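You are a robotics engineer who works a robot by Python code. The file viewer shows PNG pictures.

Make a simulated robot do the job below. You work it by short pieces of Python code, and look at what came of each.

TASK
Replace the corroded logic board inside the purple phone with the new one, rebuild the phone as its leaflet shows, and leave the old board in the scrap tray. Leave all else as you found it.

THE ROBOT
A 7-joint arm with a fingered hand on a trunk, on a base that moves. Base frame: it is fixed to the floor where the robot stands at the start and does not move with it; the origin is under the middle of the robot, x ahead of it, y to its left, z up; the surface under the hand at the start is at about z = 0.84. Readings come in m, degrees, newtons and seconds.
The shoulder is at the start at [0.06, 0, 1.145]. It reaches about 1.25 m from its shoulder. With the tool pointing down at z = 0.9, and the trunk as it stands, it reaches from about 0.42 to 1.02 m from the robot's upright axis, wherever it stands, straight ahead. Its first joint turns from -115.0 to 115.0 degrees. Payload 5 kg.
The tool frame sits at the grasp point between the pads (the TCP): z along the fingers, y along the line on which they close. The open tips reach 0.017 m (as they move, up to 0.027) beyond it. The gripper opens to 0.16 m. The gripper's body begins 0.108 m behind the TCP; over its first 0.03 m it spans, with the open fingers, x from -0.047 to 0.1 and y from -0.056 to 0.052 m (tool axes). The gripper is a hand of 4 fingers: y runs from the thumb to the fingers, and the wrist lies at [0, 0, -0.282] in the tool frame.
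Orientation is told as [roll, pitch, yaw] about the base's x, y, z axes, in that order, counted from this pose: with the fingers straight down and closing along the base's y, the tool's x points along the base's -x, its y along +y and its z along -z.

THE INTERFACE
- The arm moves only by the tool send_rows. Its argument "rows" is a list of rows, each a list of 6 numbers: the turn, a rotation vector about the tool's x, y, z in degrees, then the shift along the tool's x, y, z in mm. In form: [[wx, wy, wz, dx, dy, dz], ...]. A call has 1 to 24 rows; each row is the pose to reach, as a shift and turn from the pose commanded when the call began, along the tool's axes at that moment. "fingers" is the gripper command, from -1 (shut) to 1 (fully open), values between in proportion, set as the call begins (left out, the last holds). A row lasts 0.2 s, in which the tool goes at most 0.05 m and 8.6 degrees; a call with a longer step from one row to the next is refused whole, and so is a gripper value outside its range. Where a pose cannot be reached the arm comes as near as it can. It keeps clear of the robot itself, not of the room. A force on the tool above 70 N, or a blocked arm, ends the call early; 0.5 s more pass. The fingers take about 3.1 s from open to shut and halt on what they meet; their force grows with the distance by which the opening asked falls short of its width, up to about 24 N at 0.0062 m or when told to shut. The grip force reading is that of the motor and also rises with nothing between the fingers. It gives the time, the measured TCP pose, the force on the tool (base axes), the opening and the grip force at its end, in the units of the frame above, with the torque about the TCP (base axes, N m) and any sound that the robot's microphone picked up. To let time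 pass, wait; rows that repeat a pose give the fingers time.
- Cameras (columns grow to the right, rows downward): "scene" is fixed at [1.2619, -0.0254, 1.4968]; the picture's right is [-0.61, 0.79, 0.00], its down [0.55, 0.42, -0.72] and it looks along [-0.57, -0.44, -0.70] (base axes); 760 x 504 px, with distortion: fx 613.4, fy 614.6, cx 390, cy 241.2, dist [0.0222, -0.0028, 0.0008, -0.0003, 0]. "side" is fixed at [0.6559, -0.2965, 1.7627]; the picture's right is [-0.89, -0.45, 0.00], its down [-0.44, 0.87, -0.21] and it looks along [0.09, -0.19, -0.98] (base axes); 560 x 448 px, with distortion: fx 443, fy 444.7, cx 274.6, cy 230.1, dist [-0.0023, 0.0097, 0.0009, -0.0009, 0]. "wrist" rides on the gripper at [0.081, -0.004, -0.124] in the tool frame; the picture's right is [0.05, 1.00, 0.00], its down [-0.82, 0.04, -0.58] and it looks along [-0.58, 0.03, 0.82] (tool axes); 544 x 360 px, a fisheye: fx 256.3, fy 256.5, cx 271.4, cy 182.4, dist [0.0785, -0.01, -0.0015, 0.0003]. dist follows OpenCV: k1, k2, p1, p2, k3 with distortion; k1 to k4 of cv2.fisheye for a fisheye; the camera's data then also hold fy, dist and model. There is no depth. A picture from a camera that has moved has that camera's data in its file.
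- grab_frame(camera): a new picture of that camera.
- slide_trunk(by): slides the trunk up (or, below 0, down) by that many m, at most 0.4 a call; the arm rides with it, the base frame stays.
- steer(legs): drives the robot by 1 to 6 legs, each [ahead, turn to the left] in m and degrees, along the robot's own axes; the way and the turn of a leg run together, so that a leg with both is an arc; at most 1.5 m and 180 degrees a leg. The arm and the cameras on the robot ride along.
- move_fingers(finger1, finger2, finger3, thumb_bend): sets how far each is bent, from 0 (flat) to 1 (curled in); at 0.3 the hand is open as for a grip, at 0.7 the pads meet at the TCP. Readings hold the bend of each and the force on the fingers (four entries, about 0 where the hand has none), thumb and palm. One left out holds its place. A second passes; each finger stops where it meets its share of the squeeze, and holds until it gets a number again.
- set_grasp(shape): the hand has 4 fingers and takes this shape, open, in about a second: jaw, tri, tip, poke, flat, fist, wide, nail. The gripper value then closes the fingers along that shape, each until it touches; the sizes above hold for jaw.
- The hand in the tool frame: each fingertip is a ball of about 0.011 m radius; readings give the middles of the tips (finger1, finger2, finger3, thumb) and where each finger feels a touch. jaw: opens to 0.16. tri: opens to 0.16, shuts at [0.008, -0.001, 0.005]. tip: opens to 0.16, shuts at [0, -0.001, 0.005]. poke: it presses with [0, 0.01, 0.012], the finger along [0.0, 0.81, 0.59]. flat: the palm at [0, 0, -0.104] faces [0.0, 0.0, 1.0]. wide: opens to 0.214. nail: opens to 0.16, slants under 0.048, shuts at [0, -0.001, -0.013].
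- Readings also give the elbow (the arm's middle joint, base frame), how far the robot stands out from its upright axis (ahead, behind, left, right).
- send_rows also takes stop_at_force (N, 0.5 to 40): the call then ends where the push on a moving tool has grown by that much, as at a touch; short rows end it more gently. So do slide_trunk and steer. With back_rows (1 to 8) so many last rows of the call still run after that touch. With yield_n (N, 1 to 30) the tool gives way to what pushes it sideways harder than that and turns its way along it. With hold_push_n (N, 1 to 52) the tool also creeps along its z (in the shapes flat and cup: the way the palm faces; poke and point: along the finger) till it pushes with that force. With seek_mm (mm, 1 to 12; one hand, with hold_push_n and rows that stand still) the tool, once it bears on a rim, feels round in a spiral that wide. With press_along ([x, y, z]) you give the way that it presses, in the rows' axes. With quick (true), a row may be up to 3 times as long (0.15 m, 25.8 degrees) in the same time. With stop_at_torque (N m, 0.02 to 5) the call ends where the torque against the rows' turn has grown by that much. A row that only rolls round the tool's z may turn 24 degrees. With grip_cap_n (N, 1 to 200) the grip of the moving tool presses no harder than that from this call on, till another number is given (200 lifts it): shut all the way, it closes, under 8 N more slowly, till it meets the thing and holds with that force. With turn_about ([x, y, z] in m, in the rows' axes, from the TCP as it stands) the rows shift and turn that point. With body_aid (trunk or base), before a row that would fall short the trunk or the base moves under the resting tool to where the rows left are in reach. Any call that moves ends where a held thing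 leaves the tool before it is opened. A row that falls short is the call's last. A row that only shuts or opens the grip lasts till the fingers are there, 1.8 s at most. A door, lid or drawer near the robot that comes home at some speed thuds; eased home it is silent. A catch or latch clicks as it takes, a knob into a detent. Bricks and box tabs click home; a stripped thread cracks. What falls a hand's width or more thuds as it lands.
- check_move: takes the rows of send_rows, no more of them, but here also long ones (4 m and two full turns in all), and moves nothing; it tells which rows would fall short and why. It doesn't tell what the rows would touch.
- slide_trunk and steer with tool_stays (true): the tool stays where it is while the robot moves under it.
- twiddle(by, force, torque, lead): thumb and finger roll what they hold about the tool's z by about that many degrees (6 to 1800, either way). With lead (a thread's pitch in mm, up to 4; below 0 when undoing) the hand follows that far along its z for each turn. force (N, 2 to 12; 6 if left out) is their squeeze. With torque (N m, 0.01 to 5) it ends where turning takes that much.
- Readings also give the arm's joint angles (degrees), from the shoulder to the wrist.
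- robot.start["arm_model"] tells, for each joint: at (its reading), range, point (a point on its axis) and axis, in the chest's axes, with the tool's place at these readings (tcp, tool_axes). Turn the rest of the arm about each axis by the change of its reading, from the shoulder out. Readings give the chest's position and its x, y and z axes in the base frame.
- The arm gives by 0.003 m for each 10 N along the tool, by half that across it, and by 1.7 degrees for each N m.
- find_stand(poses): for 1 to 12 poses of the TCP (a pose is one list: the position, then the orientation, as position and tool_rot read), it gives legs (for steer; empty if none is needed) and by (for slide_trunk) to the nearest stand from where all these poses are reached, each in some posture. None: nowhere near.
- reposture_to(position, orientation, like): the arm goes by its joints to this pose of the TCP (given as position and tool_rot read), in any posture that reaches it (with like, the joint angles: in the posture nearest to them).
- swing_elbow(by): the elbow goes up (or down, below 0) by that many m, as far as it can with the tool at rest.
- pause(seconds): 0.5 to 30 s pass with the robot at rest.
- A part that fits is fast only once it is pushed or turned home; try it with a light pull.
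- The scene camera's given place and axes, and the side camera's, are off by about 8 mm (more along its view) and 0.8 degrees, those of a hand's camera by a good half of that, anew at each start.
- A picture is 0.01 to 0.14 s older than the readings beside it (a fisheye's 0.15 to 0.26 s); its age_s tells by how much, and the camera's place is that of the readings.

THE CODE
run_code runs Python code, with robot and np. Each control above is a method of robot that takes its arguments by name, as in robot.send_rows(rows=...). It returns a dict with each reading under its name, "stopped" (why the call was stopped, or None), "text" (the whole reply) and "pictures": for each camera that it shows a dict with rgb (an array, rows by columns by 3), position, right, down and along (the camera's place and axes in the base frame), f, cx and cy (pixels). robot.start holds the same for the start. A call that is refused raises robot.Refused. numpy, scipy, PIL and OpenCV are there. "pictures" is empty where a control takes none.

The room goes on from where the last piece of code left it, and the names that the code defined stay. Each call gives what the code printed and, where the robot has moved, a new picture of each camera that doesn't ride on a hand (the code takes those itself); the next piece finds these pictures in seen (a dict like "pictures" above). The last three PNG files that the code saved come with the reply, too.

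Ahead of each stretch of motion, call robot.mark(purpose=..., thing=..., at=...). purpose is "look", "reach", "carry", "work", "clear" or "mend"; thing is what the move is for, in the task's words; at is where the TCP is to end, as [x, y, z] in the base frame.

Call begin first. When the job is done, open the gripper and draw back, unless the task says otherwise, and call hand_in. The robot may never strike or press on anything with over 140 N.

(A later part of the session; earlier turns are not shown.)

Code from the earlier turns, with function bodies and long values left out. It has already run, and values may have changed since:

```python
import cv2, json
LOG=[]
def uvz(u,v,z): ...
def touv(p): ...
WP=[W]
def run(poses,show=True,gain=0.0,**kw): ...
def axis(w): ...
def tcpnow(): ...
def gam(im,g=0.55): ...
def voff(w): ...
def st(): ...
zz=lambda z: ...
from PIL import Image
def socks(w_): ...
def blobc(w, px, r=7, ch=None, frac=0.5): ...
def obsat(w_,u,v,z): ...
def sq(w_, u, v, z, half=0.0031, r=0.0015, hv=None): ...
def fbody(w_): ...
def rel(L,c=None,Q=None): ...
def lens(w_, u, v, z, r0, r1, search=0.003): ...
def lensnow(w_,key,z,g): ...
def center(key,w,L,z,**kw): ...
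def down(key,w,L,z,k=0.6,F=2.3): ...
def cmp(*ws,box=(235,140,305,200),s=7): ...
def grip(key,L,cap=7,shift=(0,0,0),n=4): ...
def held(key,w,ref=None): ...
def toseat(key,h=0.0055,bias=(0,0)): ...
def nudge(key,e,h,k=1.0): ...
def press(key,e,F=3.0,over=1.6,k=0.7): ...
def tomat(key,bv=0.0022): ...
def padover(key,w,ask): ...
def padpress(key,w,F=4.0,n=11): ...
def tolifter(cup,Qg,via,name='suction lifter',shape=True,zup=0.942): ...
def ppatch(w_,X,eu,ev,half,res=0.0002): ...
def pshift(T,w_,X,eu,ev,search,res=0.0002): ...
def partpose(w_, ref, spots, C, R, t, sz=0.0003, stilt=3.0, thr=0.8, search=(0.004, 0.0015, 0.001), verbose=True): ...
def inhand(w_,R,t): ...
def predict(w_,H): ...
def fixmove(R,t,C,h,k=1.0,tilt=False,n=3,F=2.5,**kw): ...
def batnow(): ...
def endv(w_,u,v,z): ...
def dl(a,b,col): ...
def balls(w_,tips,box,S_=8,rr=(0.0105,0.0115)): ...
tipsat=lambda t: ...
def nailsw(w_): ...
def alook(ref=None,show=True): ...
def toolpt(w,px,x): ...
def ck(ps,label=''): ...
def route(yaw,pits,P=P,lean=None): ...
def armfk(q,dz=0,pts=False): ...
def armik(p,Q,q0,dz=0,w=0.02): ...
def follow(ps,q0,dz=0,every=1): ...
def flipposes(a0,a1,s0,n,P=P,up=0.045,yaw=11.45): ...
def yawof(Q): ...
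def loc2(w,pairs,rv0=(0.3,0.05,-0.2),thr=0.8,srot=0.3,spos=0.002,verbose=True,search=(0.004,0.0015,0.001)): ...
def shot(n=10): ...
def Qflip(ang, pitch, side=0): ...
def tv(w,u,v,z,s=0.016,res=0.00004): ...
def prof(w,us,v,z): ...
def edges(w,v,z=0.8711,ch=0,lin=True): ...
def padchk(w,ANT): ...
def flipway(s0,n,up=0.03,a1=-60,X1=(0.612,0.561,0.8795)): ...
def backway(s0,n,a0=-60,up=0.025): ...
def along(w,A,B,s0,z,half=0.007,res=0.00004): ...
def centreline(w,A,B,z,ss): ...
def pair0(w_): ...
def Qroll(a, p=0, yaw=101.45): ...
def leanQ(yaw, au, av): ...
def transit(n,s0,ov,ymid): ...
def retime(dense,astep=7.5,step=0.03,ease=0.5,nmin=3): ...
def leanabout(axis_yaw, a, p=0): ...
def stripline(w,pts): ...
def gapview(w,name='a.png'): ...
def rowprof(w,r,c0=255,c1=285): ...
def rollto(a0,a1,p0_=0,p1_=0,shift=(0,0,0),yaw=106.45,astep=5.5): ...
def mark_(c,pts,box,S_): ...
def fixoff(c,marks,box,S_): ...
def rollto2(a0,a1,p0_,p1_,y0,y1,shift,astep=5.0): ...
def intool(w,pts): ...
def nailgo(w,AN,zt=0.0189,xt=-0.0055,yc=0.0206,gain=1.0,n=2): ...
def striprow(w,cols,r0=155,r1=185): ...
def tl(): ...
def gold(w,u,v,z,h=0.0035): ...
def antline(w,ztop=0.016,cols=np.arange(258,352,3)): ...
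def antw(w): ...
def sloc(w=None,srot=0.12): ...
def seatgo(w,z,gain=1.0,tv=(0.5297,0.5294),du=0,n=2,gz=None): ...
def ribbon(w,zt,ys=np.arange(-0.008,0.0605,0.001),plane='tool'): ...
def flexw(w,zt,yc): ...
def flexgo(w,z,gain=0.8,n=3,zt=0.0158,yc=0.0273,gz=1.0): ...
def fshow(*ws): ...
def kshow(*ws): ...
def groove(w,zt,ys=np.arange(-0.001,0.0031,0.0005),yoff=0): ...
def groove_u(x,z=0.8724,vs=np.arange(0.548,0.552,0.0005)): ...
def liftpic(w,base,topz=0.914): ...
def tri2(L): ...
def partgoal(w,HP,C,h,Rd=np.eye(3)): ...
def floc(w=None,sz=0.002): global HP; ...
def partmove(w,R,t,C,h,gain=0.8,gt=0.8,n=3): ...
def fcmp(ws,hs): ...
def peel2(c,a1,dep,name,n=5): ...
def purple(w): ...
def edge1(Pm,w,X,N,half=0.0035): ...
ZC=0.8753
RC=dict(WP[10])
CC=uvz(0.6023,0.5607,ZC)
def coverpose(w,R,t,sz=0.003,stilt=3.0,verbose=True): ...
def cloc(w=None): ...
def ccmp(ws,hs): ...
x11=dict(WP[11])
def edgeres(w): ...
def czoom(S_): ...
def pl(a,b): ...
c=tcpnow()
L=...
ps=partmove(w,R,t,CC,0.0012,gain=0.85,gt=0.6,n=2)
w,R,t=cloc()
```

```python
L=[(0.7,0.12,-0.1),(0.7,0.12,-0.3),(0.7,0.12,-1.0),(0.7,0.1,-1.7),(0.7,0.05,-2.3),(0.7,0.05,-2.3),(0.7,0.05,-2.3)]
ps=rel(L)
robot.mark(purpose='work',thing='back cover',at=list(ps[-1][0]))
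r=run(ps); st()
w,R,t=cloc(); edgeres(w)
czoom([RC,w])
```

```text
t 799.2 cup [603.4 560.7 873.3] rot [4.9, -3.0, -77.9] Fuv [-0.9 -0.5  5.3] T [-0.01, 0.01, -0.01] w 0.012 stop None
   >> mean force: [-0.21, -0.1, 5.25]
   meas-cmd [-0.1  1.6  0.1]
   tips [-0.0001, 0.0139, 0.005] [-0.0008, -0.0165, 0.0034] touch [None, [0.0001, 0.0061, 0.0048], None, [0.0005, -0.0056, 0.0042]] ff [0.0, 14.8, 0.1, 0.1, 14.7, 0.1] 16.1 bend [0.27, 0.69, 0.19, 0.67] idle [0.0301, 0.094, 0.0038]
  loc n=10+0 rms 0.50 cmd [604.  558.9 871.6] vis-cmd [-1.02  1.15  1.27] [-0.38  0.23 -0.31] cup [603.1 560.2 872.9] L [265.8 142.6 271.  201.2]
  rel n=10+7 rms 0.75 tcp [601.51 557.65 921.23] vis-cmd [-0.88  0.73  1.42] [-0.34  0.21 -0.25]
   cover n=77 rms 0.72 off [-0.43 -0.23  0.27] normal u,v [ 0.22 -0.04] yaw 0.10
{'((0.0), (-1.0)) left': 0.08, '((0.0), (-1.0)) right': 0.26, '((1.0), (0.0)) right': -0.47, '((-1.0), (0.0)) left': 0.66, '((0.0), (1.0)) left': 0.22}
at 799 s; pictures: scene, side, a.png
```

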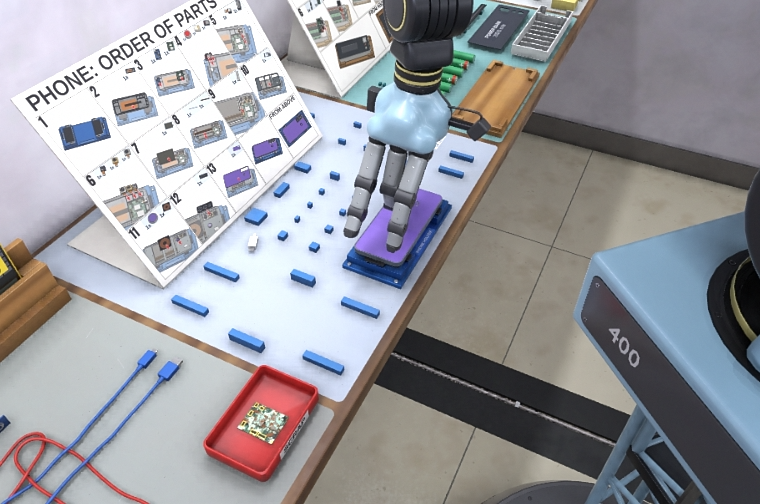

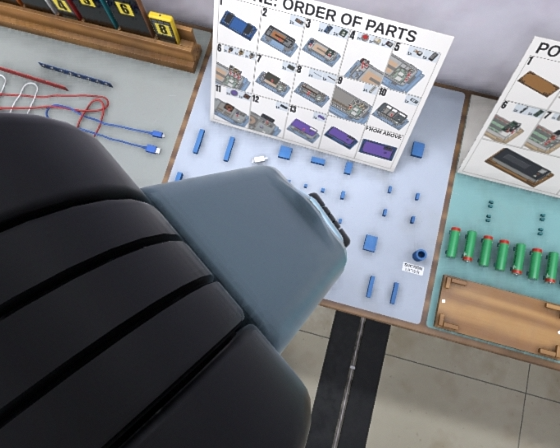

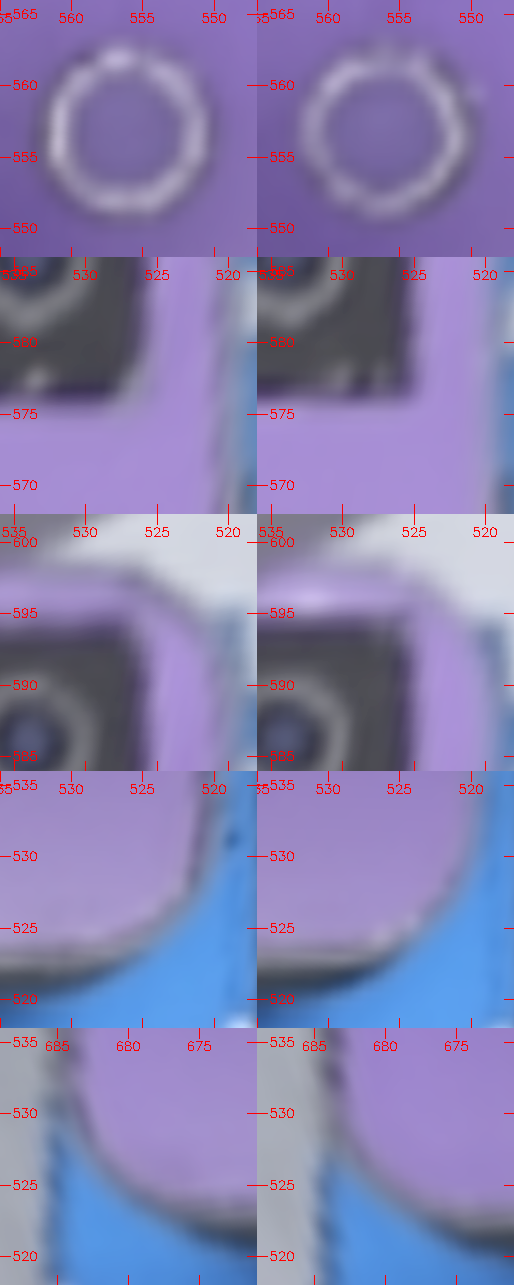

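```python
Qg=WP[343]['tcp'][1]
P_=[(602.4,556.8,921.6),(602.5,556.7,923.2),(602.9,556.7,923.0),(603.15,556.7,922.5),(603.15,556.7,922.0),(603.15,556.7,922.0),(603.15,556.7,922.0)]
ps=[(uvz(*(np.array(q)*1e-3)),Qg) for q in P_]
robot.mark(purpose='mend',thing='back cover',at=list(ps[-1][0]))
r=run(ps)
w,R,t=cloc(); edgeres(w)
```

```text
t 800.7 cup [602.8 559.8 872.8] rot [4.9, -3.0, -77.9] Fuv [-0.   0.2  2.1] T [-0.01, 0.0, 0.04] w 0.012 stop None
   >> mean force: [-0.16, -0.21, 2.22]
   meas-cmd [-1.5  0.9 -1.6]
  loc n=10+0 rms 0.48 cmd [604.4 558.7 873.8] vis-cmd [-0.5   1.17 -0.07] [-0.2  -0.11 -0.14] cup [603.9 560.1 873.8] L [265.5 142.6 270.9 200.8]
  rel n=10+8 rms 0.88 tcp [602.46 557.53 922.1 ] vis-cmd [-0.69  0.83  0.1 ] [-0.14 -0.14 -0.08]
   cover n=77 rms 0.68 off [ 0.47 -0.27  0.89] normal u,v [0.26 0.08] yaw -0.06
{'((0.0), (-1.0)) left': -0.06, '((0.0), (-1.0)) right': -0.04, '((1.0), (0.0)) right': 0.74, '((-1.0), (0.0)) left': 0.05, '((0.0), (1.0)) left': 0.37}
at 801 s; pictures: scene, side
```

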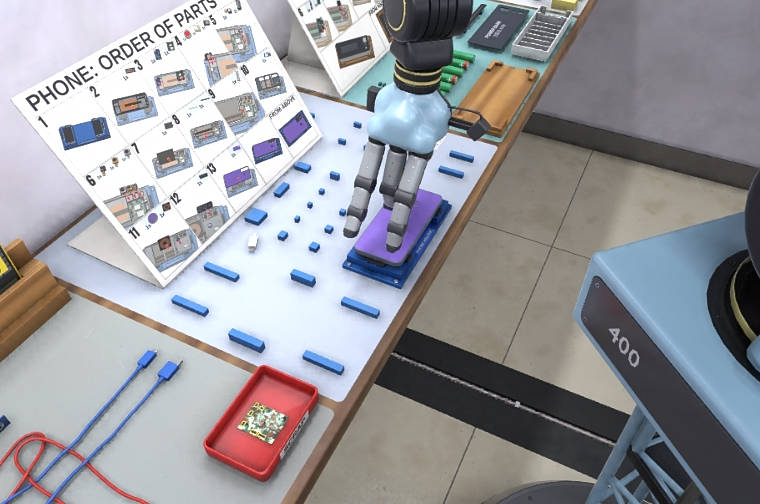

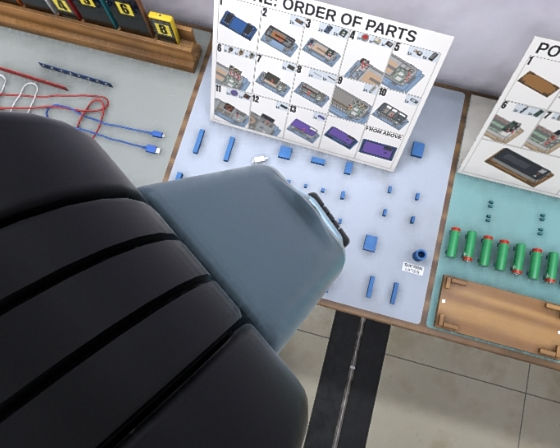

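```python
P_=[(603.1,556.65,921.3),(603.05,556.6,920.6),(603.05,556.6,920.0),(603.05,556.6,919.5),(603.05,556.6,919.5),(603.05,556.6,919.5)]
ps=[(uvz(*(np.array(q)*1e-3)),Qg) for q in P_]
robot.mark(purpose='work',thing='back cover',at=list(ps[-1][0]))
r=run(ps)
w,R,t=cloc(); edgeres(w); czoom([RC,w])
```

```text
t 802.0 cup [602.6 560.  872.4] rot [4.9, -3.0, -77.9] Fuv [-1.1 -0.   4.6] T [0.01, 0.01, 0.0] w 0.011 stop None
   >> mean force: [-0.34, -0.33, 4.87]
   meas-cmd [-1.5  1.2 -0.3]
  loc n=10+0 rms 0.57 cmd [604.3 558.6 871.3] vis-cmd [-0.63  1.5   1.88] [-0.23 -0.06 -0.15] cup [603.6 560.2 873.2] L [265.4 142.3 270.2 200.8]
  rel n=10+7 rms 0.88 tcp [602.19 557.77 921.77] vis-cmd [-0.86  1.17  2.27] [-0.11 -0.12 -0.07]
   cover n=77 rms 0.90 off [ 0.65 -0.2   0.45] normal u,v [-0.06  0.22] yaw -0.03
{'((0.0), (-1.0)) left': 0.04, '((0.0), (-1.0)) right': -0.01, '((1.0), (0.0)) right': 0.94, '((-1.0), (0.0)) left': -0.51, '((0.0), (1.0)) left': -0.01}
at 802 s; pictures: scene, side, a.png
```

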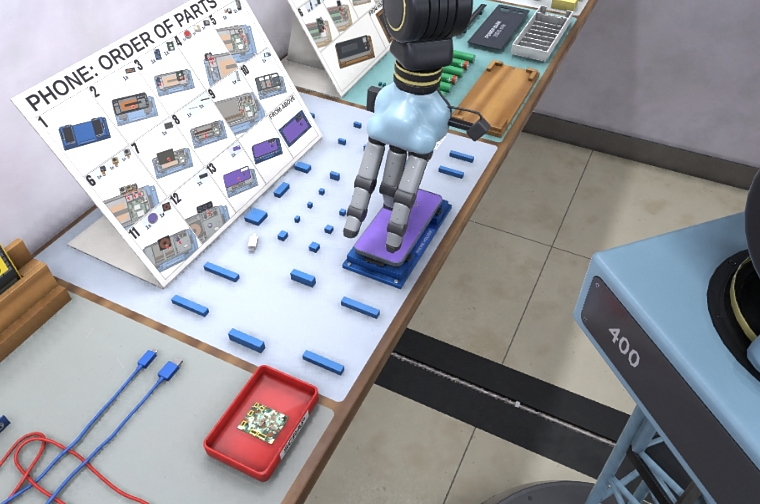

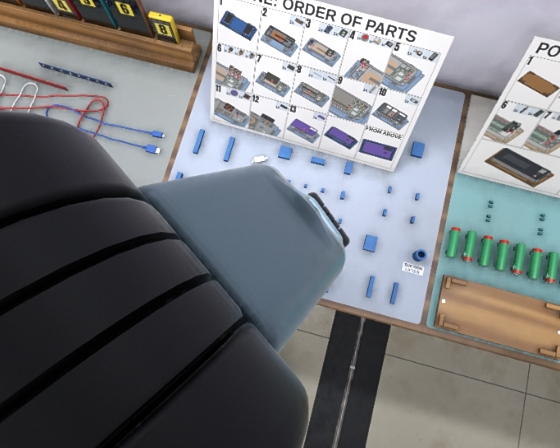

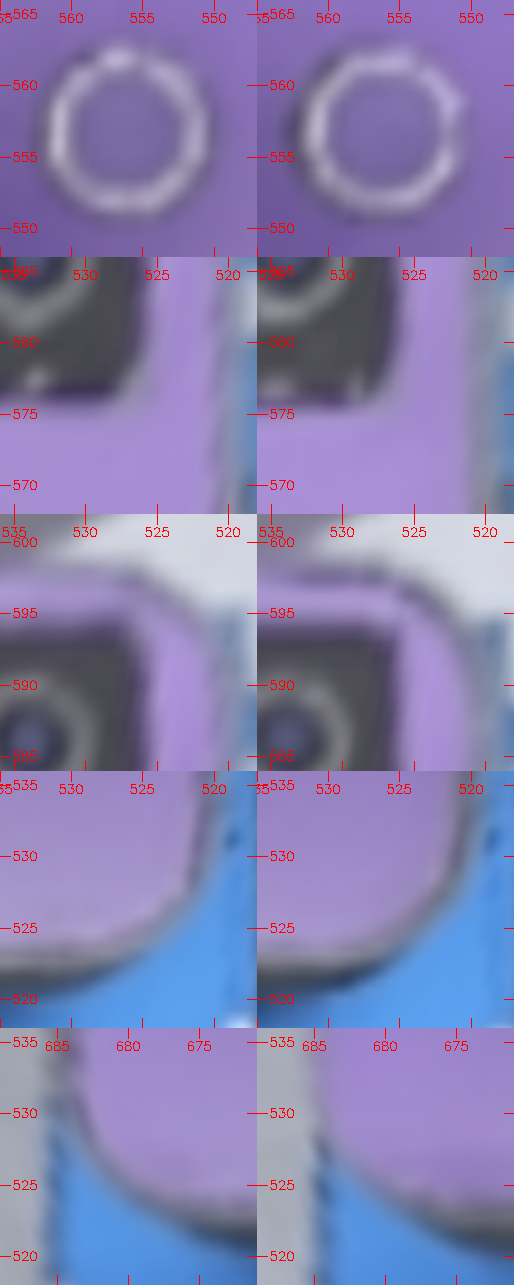

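```python
L=[(-0.5,0,0.1),(-0.9,0,0.2),(-1.2,0,0.2),(-1.45,0,0.2),(-1.45,0,0.2),(-1.45,0,0.2)]
ps=rel(L)
robot.mark(purpose='work',thing='back cover',at=list(ps[-1][0]))
r=run(ps)
w,R,t=cloc(); edgeres(w); czoom([RC,w])
```

```text
t 803.3 cup [603.  558.6 873. ] rot [4.9, -3.0, -77.9] Fuv [-0.6  0.7  6.2] T [0.01, 0.01, -0.02] w 0.011 stop None
   >> mean force: [0.09, -0.35, 5.79]
   meas-cmd [ 0.3 -0.2 -0.4]
  loc n=10+0 rms 0.66 cmd [602.9 558.6 871.5] vis-cmd [0.19 0.88 1.62] [-0.25 -0.12 -0.13] cup [603.4 560.  873.2] L [265.9 142.9 270.  200.9]
  rel n=10+7 rms 0.70 tcp [601.64 557.2  921.65] vis-cmd [0.04 0.6  1.95] [-0.14 -0.14 -0.09]
   cover n=77 rms 0.77 off [ 0.51 -0.15  0.39] normal u,v [-0.22  0.11] yaw -0.01
{'((0.0), (-1.0)) left': 0.06, '((0.0), (-1.0)) right': -0.04, '((1.0), (0.0)) right': 0.87, '((-1.0), (0.0)) left': -0.51, '((0.0), (1.0)) left': -0.08}
at 803 s; pictures: scene, side, a.png
```

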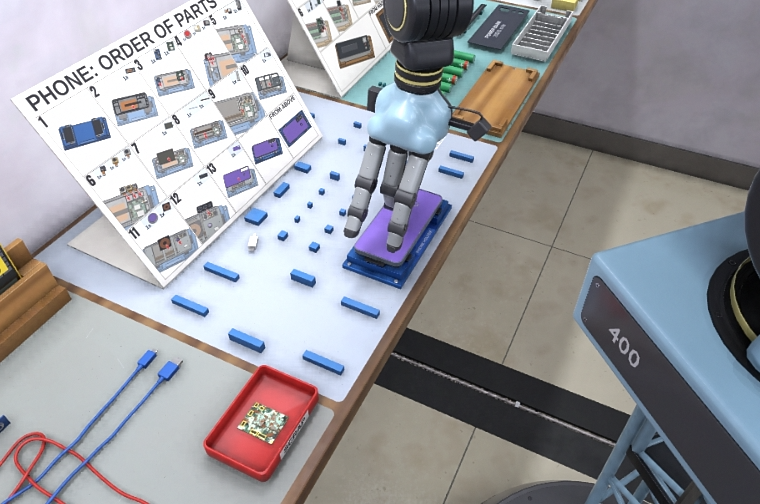

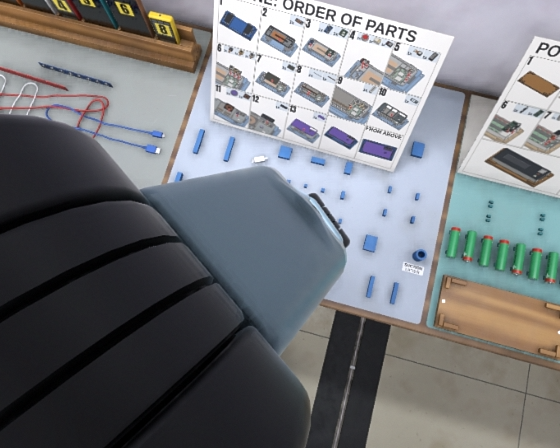

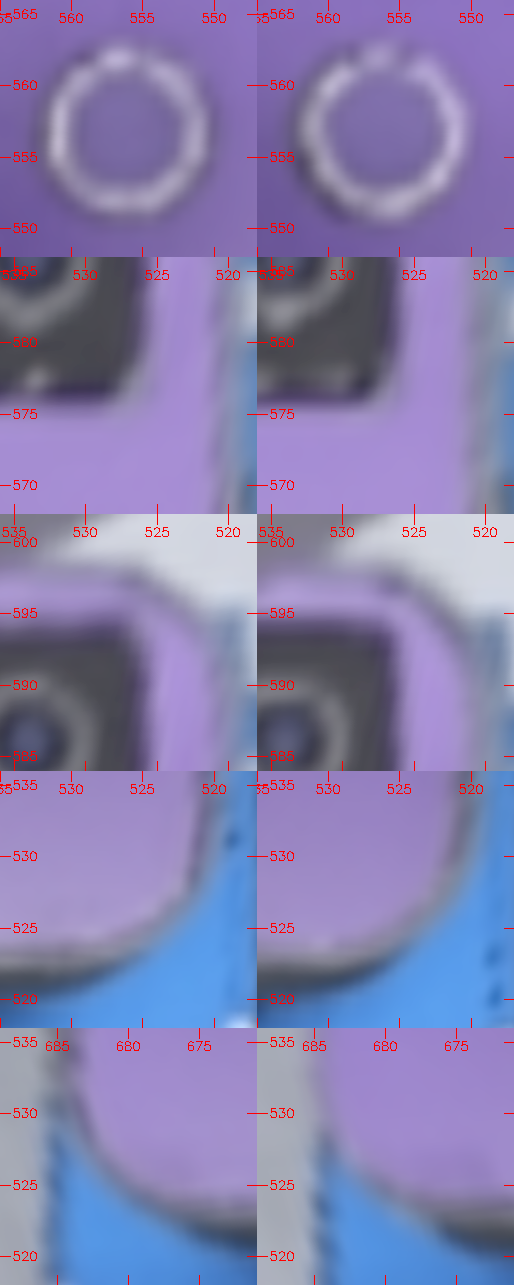

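```python
L=[(-0.2,0,0.4),(-0.4,0,0.8),(-0.5,0,1.0),(-0.5,0,1.0),(-0.5,0,1.0)]
ps=rel(L)
robot.mark(purpose='work',thing='back cover',at=list(ps[-1][0]))
r=run(ps)
w,R,t=cloc(); edgeres(w); czoom([RC,w])
```

```text
t 804.4 cup [602.5 558.3 873.3] rot [4.9, -3.0, -77.9] Fuv [ 0.9 -0.8  3.3] T [0.0, -0.01, 0.01] w 0.0106 stop None
   >> mean force: [0.33, -0.03, 3.35]
   meas-cmd [ 0.1 -0.3 -0.2]
  loc n=10+0 rms 0.58 cmd [602.4 558.6 872.5] vis-cmd [0.28 0.44 0.95] [-0.24 -0.13 -0.12] cup [603.2 559.6 873.5] L [266.2 143.  269.6 200.6]
  rel n=10+7 rms 0.80 tcp [601.24 556.72 921.9 ] vis-cmd [0.14 0.12 1.2 ] [-0.15 -0.15 -0.07]
   cover n=77 rms 0.76 off [ 0.54 -0.26  0.34] normal u,v [-0.1  0.2] yaw -0.04
{'((0.0), (-1.0)) left': 0.09, '((0.0), (-1.0)) right': 0.09, '((1.0), (0.0)) right': 0.78, '((-1.0), (0.0)) left': -0.49, '((0.0), (1.0)) left': -0.15}
at 804 s; pictures: scene, side, a.png
```

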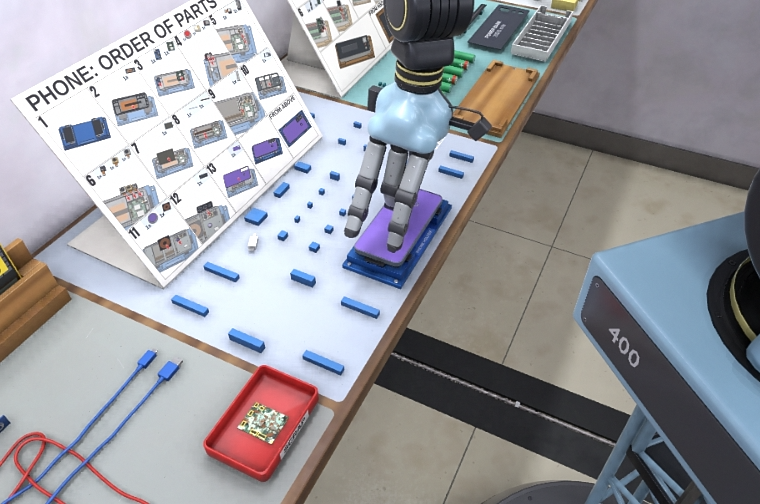

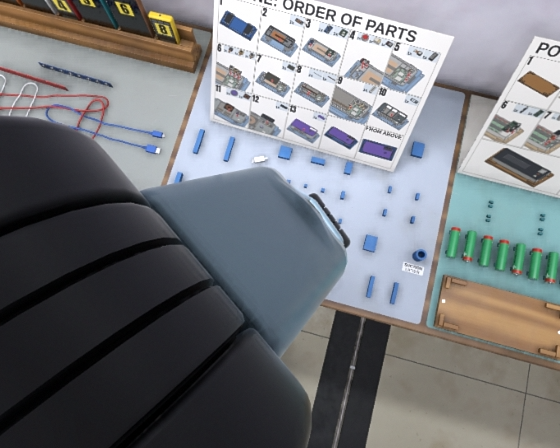

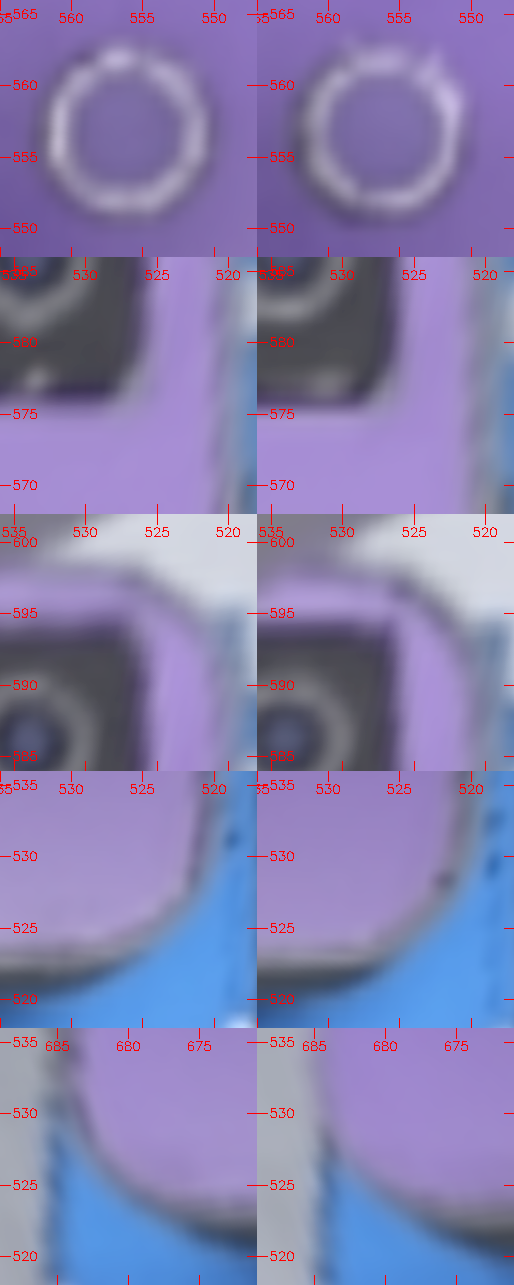

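```python
st()
for i in range(-8,0):
    x=LOG[i]; print(x['width'],x['fingertips'][1],x['fingertips'][3],x.get('touch'),x['bend'],x['finger forces'])
def cr(x): return gam(cv2.resize(np.clip(x['rgb'],0,255).astype(np.uint8)[120:230,215:335],None,fx=5,fy=5,interpolation=cv2.INTER_CUBIC),0.8)
Image.fromarray(np.hstack([cr(WP[346]),cr(WP[-1])])).save('a.png')
axis(WP[346]); axis(WP[-1])
```

```text
tips [-0.0001, 0.0139, 0.005] [-0.0008, -0.0165, 0.0034] touch [None, [0.0007, 0.0066, 0.0056], None, [0.0002, -0.0067, 0.0039]] ff [0.0, 14.1, 0.0, 0.0, 14.1, 0.0] 15.8 bend [0.27, 0.69, 0.19, 0.67] idle [0.0301, 0.094, 0.0038]
0.012 [-0.0001, 0.0139, 0.005] [-0.0008, -0.0165, 0.0034] [None, [0.0001, 0.0068, 0.0054], None, [0.0, -0.006, 0.0047]] [0.27, 0.69, 0.19, 0.67] [0.0, 14.3, 0.0, 0.0, 14.3, 0.0]
0.0119 [-0.0001, 0.0139, 0.005] [-0.0008, -0.0165, 0.0034] [None, [0.0003, 0.0065, 0.0052], None, [-0.0004, -0.0061, 0.0043]] [0.27, 0.69, 0.19, 0.67] [0.0, 14.3, 0.0, 0.0, 14.3, 0.1]
0.0119 [-0.0001, 0.0139, 0.005] [-0.0008, -0.0165, 0.0034] [None, [-0.0008, 0.0054, 0.0054], None, [-0.0012, -0.0062, 0.0041]] [0.27, 0.69, 0.19, 0.67] [0.0, 14.2, 0.1, 0.1, 14.2, 0.0]
0.012 [-0.0001, 0.0139, 0.005] [-0.0008, -0.0165, 0.0034] [None, [0.0001, 0.0061, 0.0048], None, [0.0005, -0.0056, 0.0042]] [0.27, 0.69, 0.19, 0.67] [0.0, 14.8, 0.1, 0.1, 14.7, 0.1]
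0.012 [-0.0001, 0.0139, 0.005] [-0.0008, -0.0165, 0.0034] [None, [0.0004, 0.0066, 0.0056], None, [0.0003, -0.0061, 0.0048]] [0.27, 0.69, 0.19, 0.67] [0.0, 14.4, 0.0, 0.1, 14.4, 0.1]
0.011 [-0.0001, 0.0139, 0.005] [-0.0008, -0.0165, 0.0034] [None, [0.0001, 0.0061, 0.0053], None, [0.0003, -0.006, 0.0039]] [0.27, 0.69, 0.19, 0.67] [0.0, 14.6, 0.0, 0.0, 14.8, 0.0]
0.011 [-0.0001, 0.0139, 0.005] [-0.0008, -0.0165, 0.0034] [None, [-0.0004, 0.006, 0.0052], None, [-0.0004, -0.0059, 0.0042]] [0.27, 0.69, 0.19, 0.67] [0.0, 14.9, 0.0, 0.0, 14.9, 0.0]
0.0106 [-0.0001, 0.0139, 0.005] [-0.0008, -0.0165, 0.0034] [None, [0.0007, 0.0066, 0.0056], None, [0.0002, -0.0067, 0.0039]] [0.27, 0.69, 0.19, 0.67] [0.0, 14.1, 0.0, 0.0, 14.1, 0.0]
at 804 s; pictures: a.png
```

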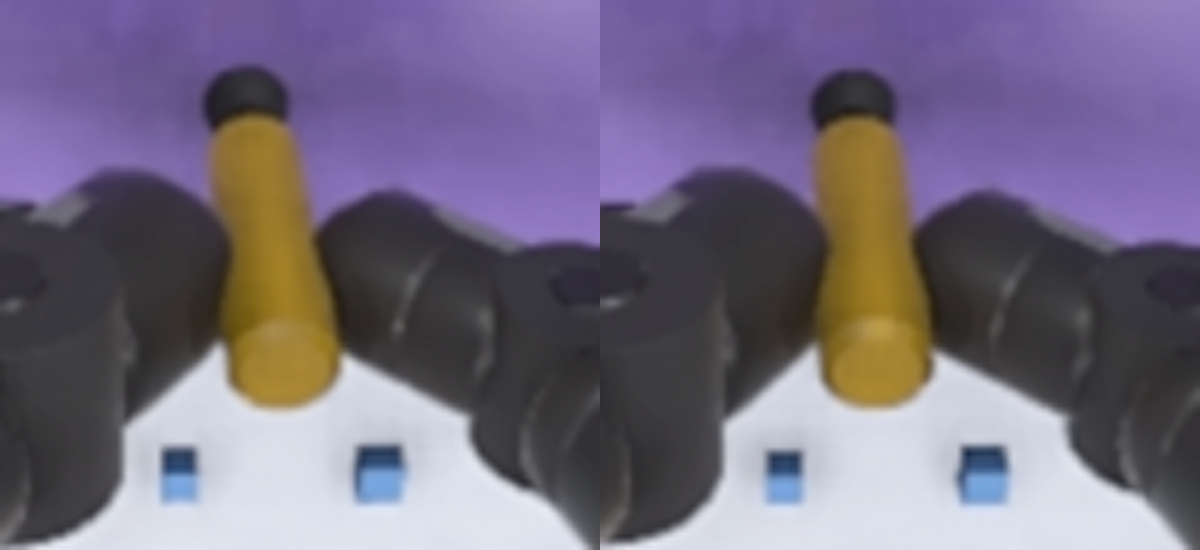

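```python
L=[(-0.2,0.3,0.3),(-0.4,0.6,0.5),(-0.4,0.6,0.5),(-0.4,0.6,0.5)]
ps=rel(L)
robot.mark(purpose='work',thing='back cover',at=list(ps[-1][0]))
r=run(ps)
w,R,t=cloc(); edgeres(w); czoom([RC,WP[343],w])
```

```text
t 805.3 cup [602.4 559.5 873.6] rot [4.9, -3.0, -77.8] Fuv [0.6 0.1 3.4] T [0.02, -0.01, 0.0] w 0.0106 stop None
   >> mean force: [0.13, 0.12, 3.18]
   meas-cmd [ 0.4  0.1 -0.4]
  loc n=10+0 rms 0.62 cmd [602.  559.2 873. ] vis-cmd [0.33 0.67 0.37] [-0.2  -0.1  -0.14] cup [603.2 560.1 873.5] L [266.7 142.6 269.  200.6]
  rel n=10+7 rms 0.59 tcp [600.7  557.47 921.96] vis-cmd [0.   0.27 0.76] [-0.11 -0.17 -0.06]
   cover n=77 rms 0.63 off [ 0.55 -0.16  0.35] normal u,v [-0.06  0.12] yaw -0.05
{'((0.0), (-1.0)) left': 0.07, '((0.0), (-1.0)) right': -0.03, '((1.0), (0.0)) right': 0.79, '((-1.0), (0.0)) left': -0.47, '((0.0), (1.0)) left': -0.07}
at 805 s; pictures: scene, side, a.png
```

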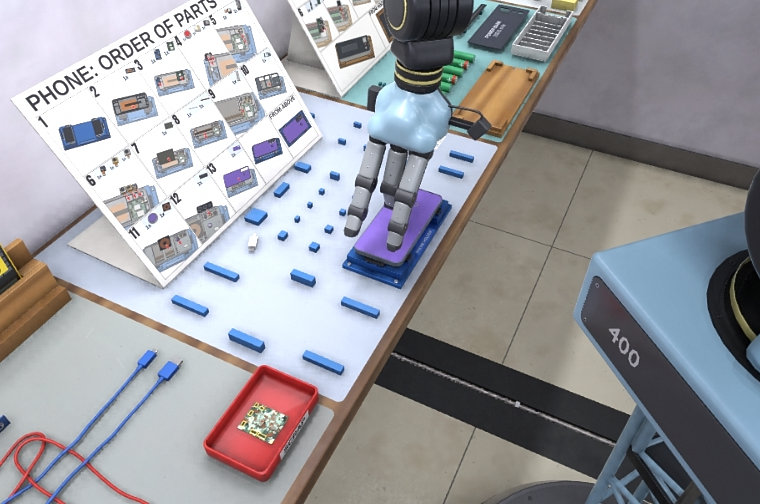

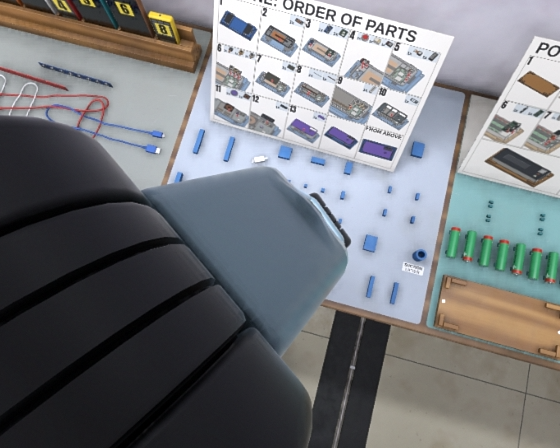

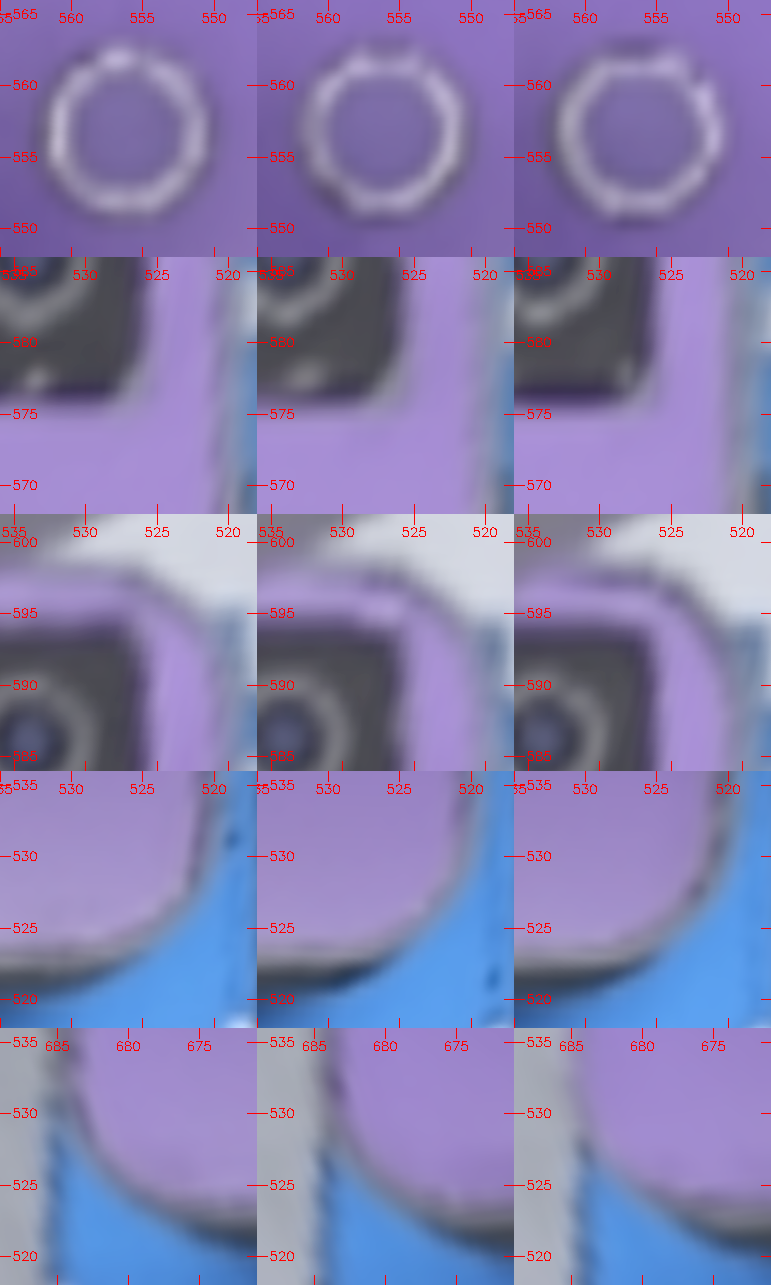

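```python
L=[(0,0,0.5),(0.1,0.05,1.0),(0.1,0.05,1.2),(0.1,0.05,1.2),(0.1,0.05,1.2)]
ps=rel(L)
robot.mark(purpose='mend',thing='back cover',at=list(ps[-1][0]))
r=run(ps)
w,R,t=cloc(); edgeres(w)
```

```text
t 806.4 cup [602.6 559.8 873.9] rot [4.8, -3.1, -77.9] Fuv [-0.5 -0.5 -0.8] T [0.02, 0.05, 0.01] w 0.0108 stop None
   >> mean force: [0.3, 0.08, 0.47]
   meas-cmd [ 0.6  0.2 -0.3]
  loc n=10+0 rms 0.64 cmd [602.1 559.3 874.2] vis-cmd [ 0.44  0.69 -0.47] [-0.19 -0.09 -0.16] cup [603.1 559.9 873.8] L [266.4 142.2 269.2 200.4]
  rel n=10+9 rms 1.64 tcp [601.02 557.61 922.05] vis-cmd [ 0.22  0.36 -0.35] [-0.15 -0.12 -0.09]
   cover n=77 rms 0.81 off [ 0.44 -0.07  0.16] normal u,v [-0.12  0.03] yaw -0.03
{'((0.0), (-1.0)) left': 0.04, '((0.0), (-1.0)) right': -0.01, '((1.0), (0.0)) right': 0.6, '((-1.0), (0.0)) left': -0.45, '((0.0), (1.0)) left': -0.04}
at 806 s; pictures: scene, side
```

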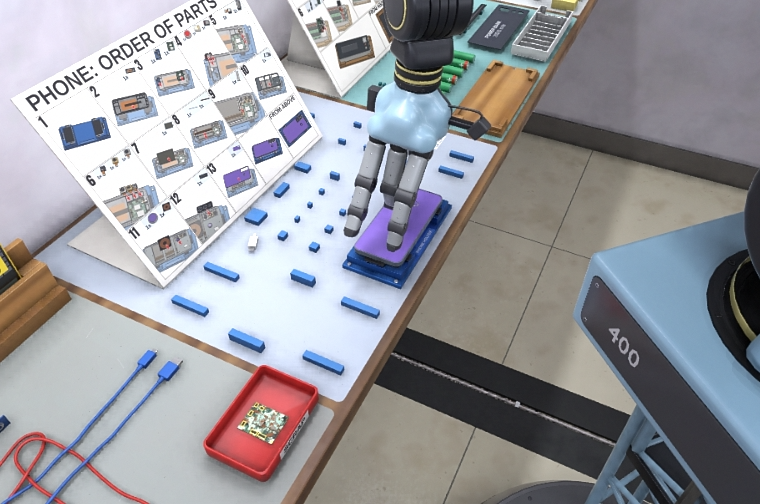

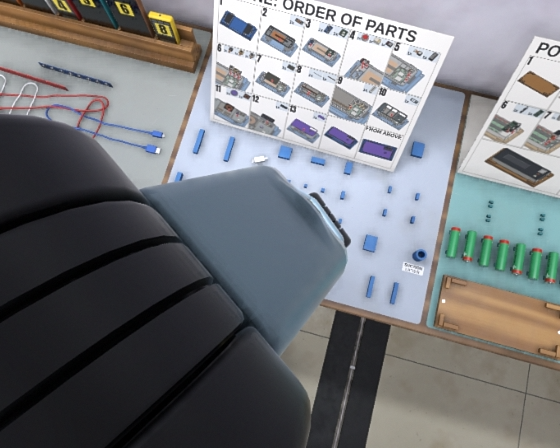

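```python
L=[(-0.2,0,0.3),(-0.4,0,0.6),(-0.4,0,0.6),(-0.4,0,0.6),(-0.4,0,0.6)]
ps=rel(L)
robot.mark(purpose='work',thing='back cover',at=list(ps[-1][0]))
r=run(ps)
w,R,t=cloc(); edgeres(w); czoom([RC,WP[343],w])
```

```text
t 807.5 cup [601.5 559.9 875.8] rot [4.8, -3.1, -77.9] Fuv [-0.7 -0.4  0. ] T [0.02, 0.02, 0.0] w 0.0108 stop None
   >> mean force: [0.14, 0.18, -0.33]
   meas-cmd [-0.   0.3  1. ]
  loc n=10+0 rms 0.43 cmd [601.7 559.3 874.8] vis-cmd [ 0.11  1.15 -0.14] [-0.2  -0.08 -0.16] cup [602.5 560.1 874.7] L [266.5 141.9 269.3 200.4]
  rel n=10+8 rms 1.64 tcp [600.25 558.13 922.96] vis-cmd [-0.15  0.88 -0.04] [-0.14 -0.12 -0.08]
   cover n=77 rms 0.95 off [-0.37  0.16  1.03] normal u,v [0.07 0.  ] yaw 0.08
{'((0.0), (-1.0)) left': -0.59, '((0.0), (-1.0)) right': -0.45, '((1.0), (0.0)) right': 0.16, '((-1.0), (0.0)) left': 0.77, '((0.0), (1.0)) left': 0.91}
at 808 s; pictures: scene, side, a.png
```

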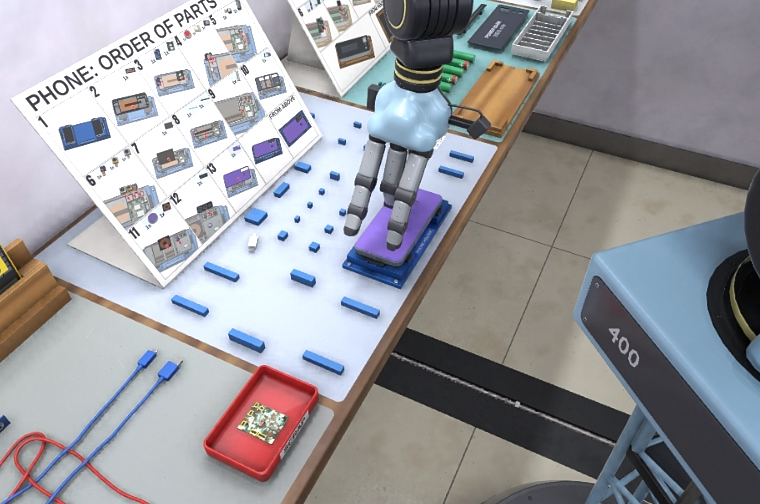

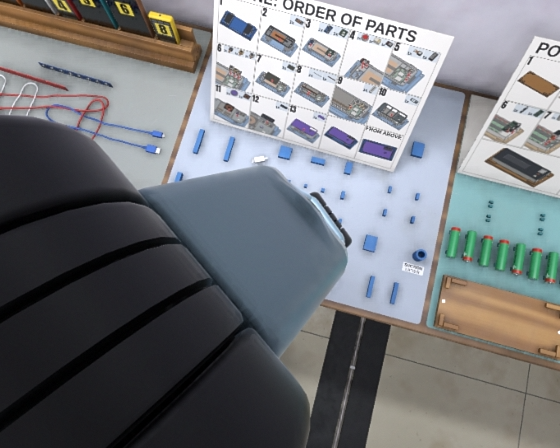

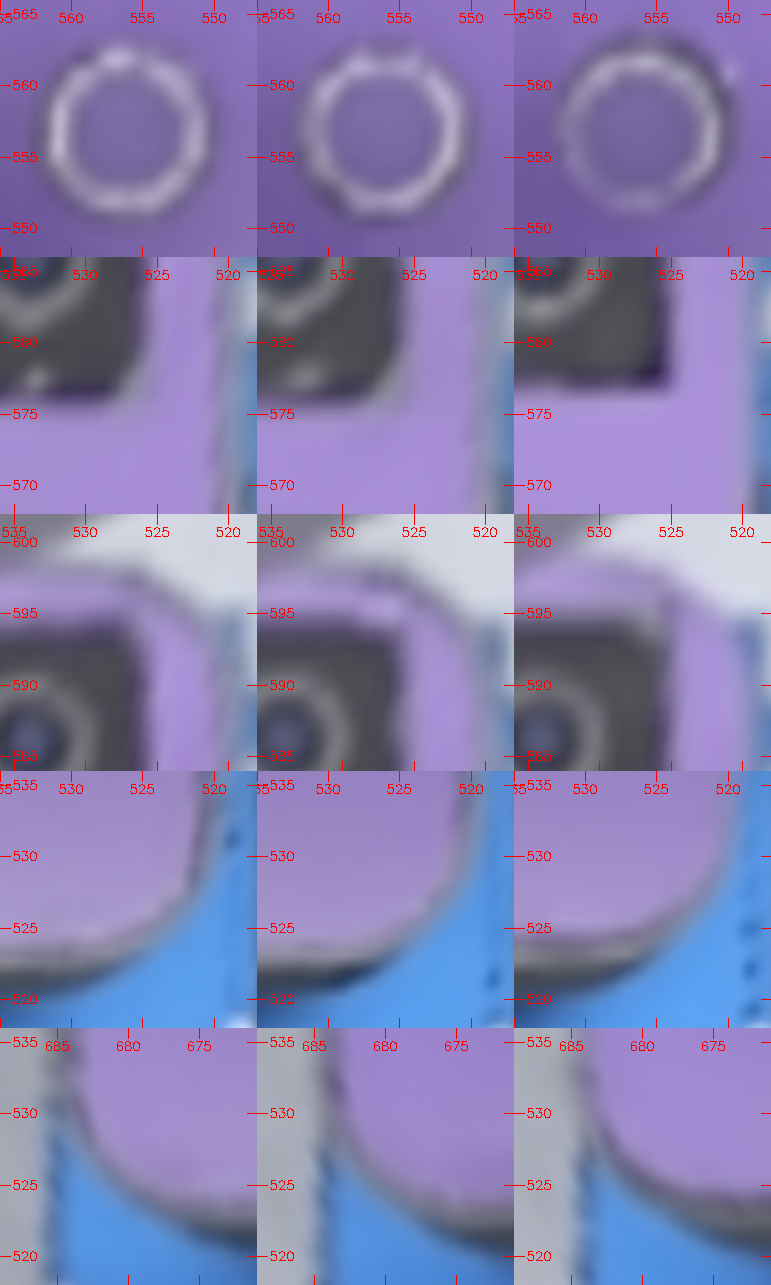

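```python
P_=[(601.2,557.7,926.0),(602.0,558.1,929.5),(602.1,558.15,930.5),(601.6,557.9,928.5),(601.2,557.75,926.0),(601.0,557.65,924.2),(601.0,557.65,924.2),(601.0,557.65,924.2)]
ps=[(uvz(*(np.array(q)*1e-3)),Qg) for q in P_]
robot.mark(purpose='mend',thing='back cover',at=list(ps[-1][0]))
r=run(ps)
w,R,t=cloc(); edgeres(w)
```

```text
t 809.2 cup [602.7 559.6 874.6] rot [4.8, -3.1, -77.9] Fuv [-0.4 -0.9  0.4] T [0.02, 0.04, 0.0] w 0.0107 stop None
   >> mean force: [-0.59, -0.07, -0.38]
   meas-cmd [ 0.5 -0.3 -1.4]
  loc n=10+0 rms 0.59 cmd [602.3 559.7 876. ] vis-cmd [ 0.52  0.42 -0.58] [-0.26 -0.1  -0.13] cup [603.1 559.9 875.5] L [265.9 142.1 269.3 200.3]
  rel n=10+8 rms 0.60 tcp [601.34 557.82 923.92] vis-cmd [ 0.34  0.17 -0.28] [-0.15 -0.13 -0.07]
   cover n=77 rms 0.87 off [ 0.65 -0.14  2.09] normal u,v [-0.31  0.21] yaw -0.10
{'((0.0), (-1.0)) left': -0.51, '((0.0), (-1.0)) right': -0.76, '((1.0), (0.0)) right': 1.75, '((-1.0), (0.0)) left': -0.06, '((0.0), (1.0)) left': 0.84}
at 809 s; pictures: scene, side
```

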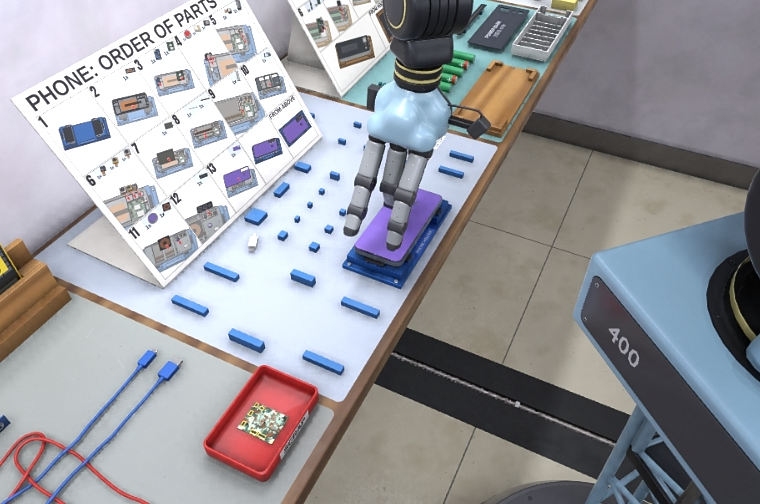

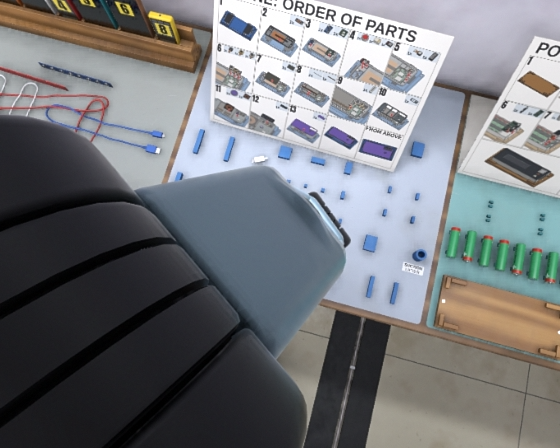

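```python
L=[(-0.25,-0.05,-0.4),(-0.4,-0.08,-0.8),(-0.4,-0.08,-1.1),(-0.4,-0.08,-1.1),(-0.4,-0.08,-1.1)]
ps=rel(L)
robot.mark(purpose='carry',thing='back cover',at=list(ps[-1][0]))
r=run(ps)
w,R,t=cloc(); edgeres(w)
```

```text
t 810.5 cup [600.2 559.3 874.2] rot [4.8, -3.1, -77.9] Fuv [0.  0.  1.2] T [0.01, -0.01, 0.02] w 0.0108 stop None
   >> mean force: [0.02, 0.09, 0.81]
   meas-cmd [-1.6 -0.6 -0.7]
  loc n=10+0 rms 0.46 cmd [601.9 559.6 874.9] vis-cmd [ 0.32  1.25 -0.34] [-0.15 -0.07 -0.19] cup [602.8 560.5 874.6] L [266.4 141.9 269.3 200.4]
  rel n=10+7 rms 0.75 tcp [600.53 558.43 922.9 ] vis-cmd [-0.07  0.86 -0.2 ] [-0.12 -0.15 -0.08]
   cover n=77 rms 0.79 off [-0.09  0.28  0.99] normal u,v [ 0.18 -0.03] yaw -0.04
{'((0.0), (-1.0)) left': -0.63, '((0.0), (-1.0)) right': -0.59, '((1.0), (0.0)) right': 0.33, '((-1.0), (0.0)) left': 0.57, '((0.0), (1.0)) left': 0.97}
at 811 s; pictures: scene, side
```

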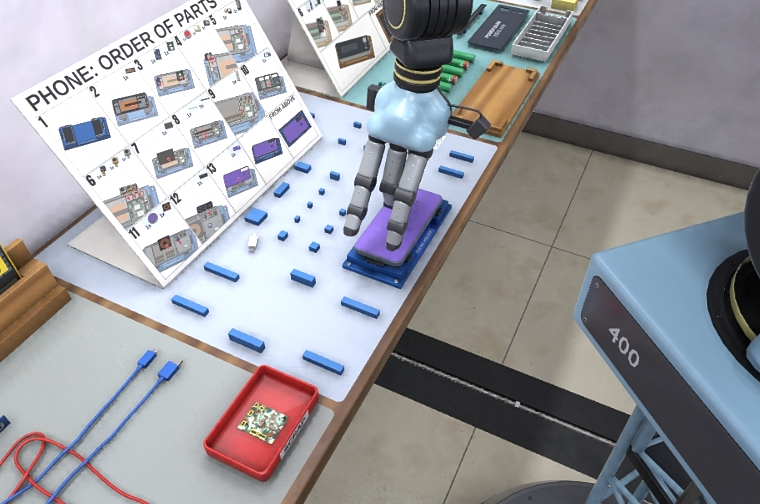

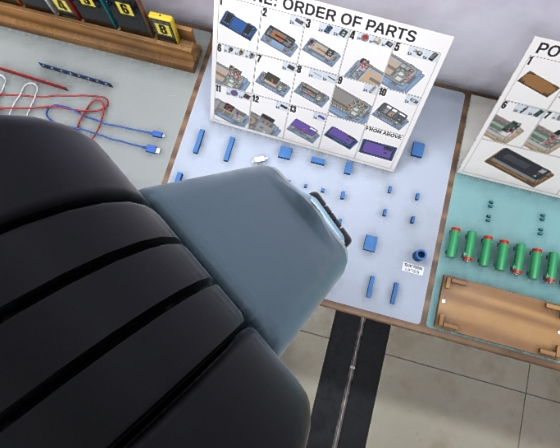

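```python
L=[(0.05,-0.3,0.2),(0.1,-0.55,0.3),(0.1,-0.55,0.3),(0.1,-0.55,0.3)]
ps=rel(L)
robot.mark(purpose='carry',thing='back cover',at=list(ps[-1][0]))
r=run(ps)
w,R,t=cloc(); edgeres(w)
```

```text
t 811.4 cup [600.3 559.3 874. ] rot [4.8, -3.1, -77.9] Fuv [0.5 0.2 1.1] T [0.0, -0.02, 0.04] w 0.011 stop None
   >> mean force: [-0.02, -0.05, 0.85]
   meas-cmd [-1.6  0.  -1.2]
  loc n=10+0 rms 0.48 cmd [602.  559.1 875.2] vis-cmd [ 0.23  1.82 -0.83] [-0.14 -0.08 -0.17] cup [602.7 560.6 874.4] L [266.2 142.  269.9 200.6]
  rel n=10+7 rms 0.74 tcp [600.58 558.44 922.72] vis-cmd [-0.12  1.42 -0.68] [-0.1  -0.14 -0.07]
   cover n=77 rms 0.85 off [-0.13  0.26  0.97] normal u,v [ 0.19 -0.05] yaw -0.02
{'((0.0), (-1.0)) left': -0.62, '((0.0), (-1.0)) right': -0.54, '((1.0), (0.0)) right': 0.28, '((-1.0), (0.0)) left': 0.63, '((0.0), (1.0)) left': 0.95}
at 811 s; pictures: scene, side
```

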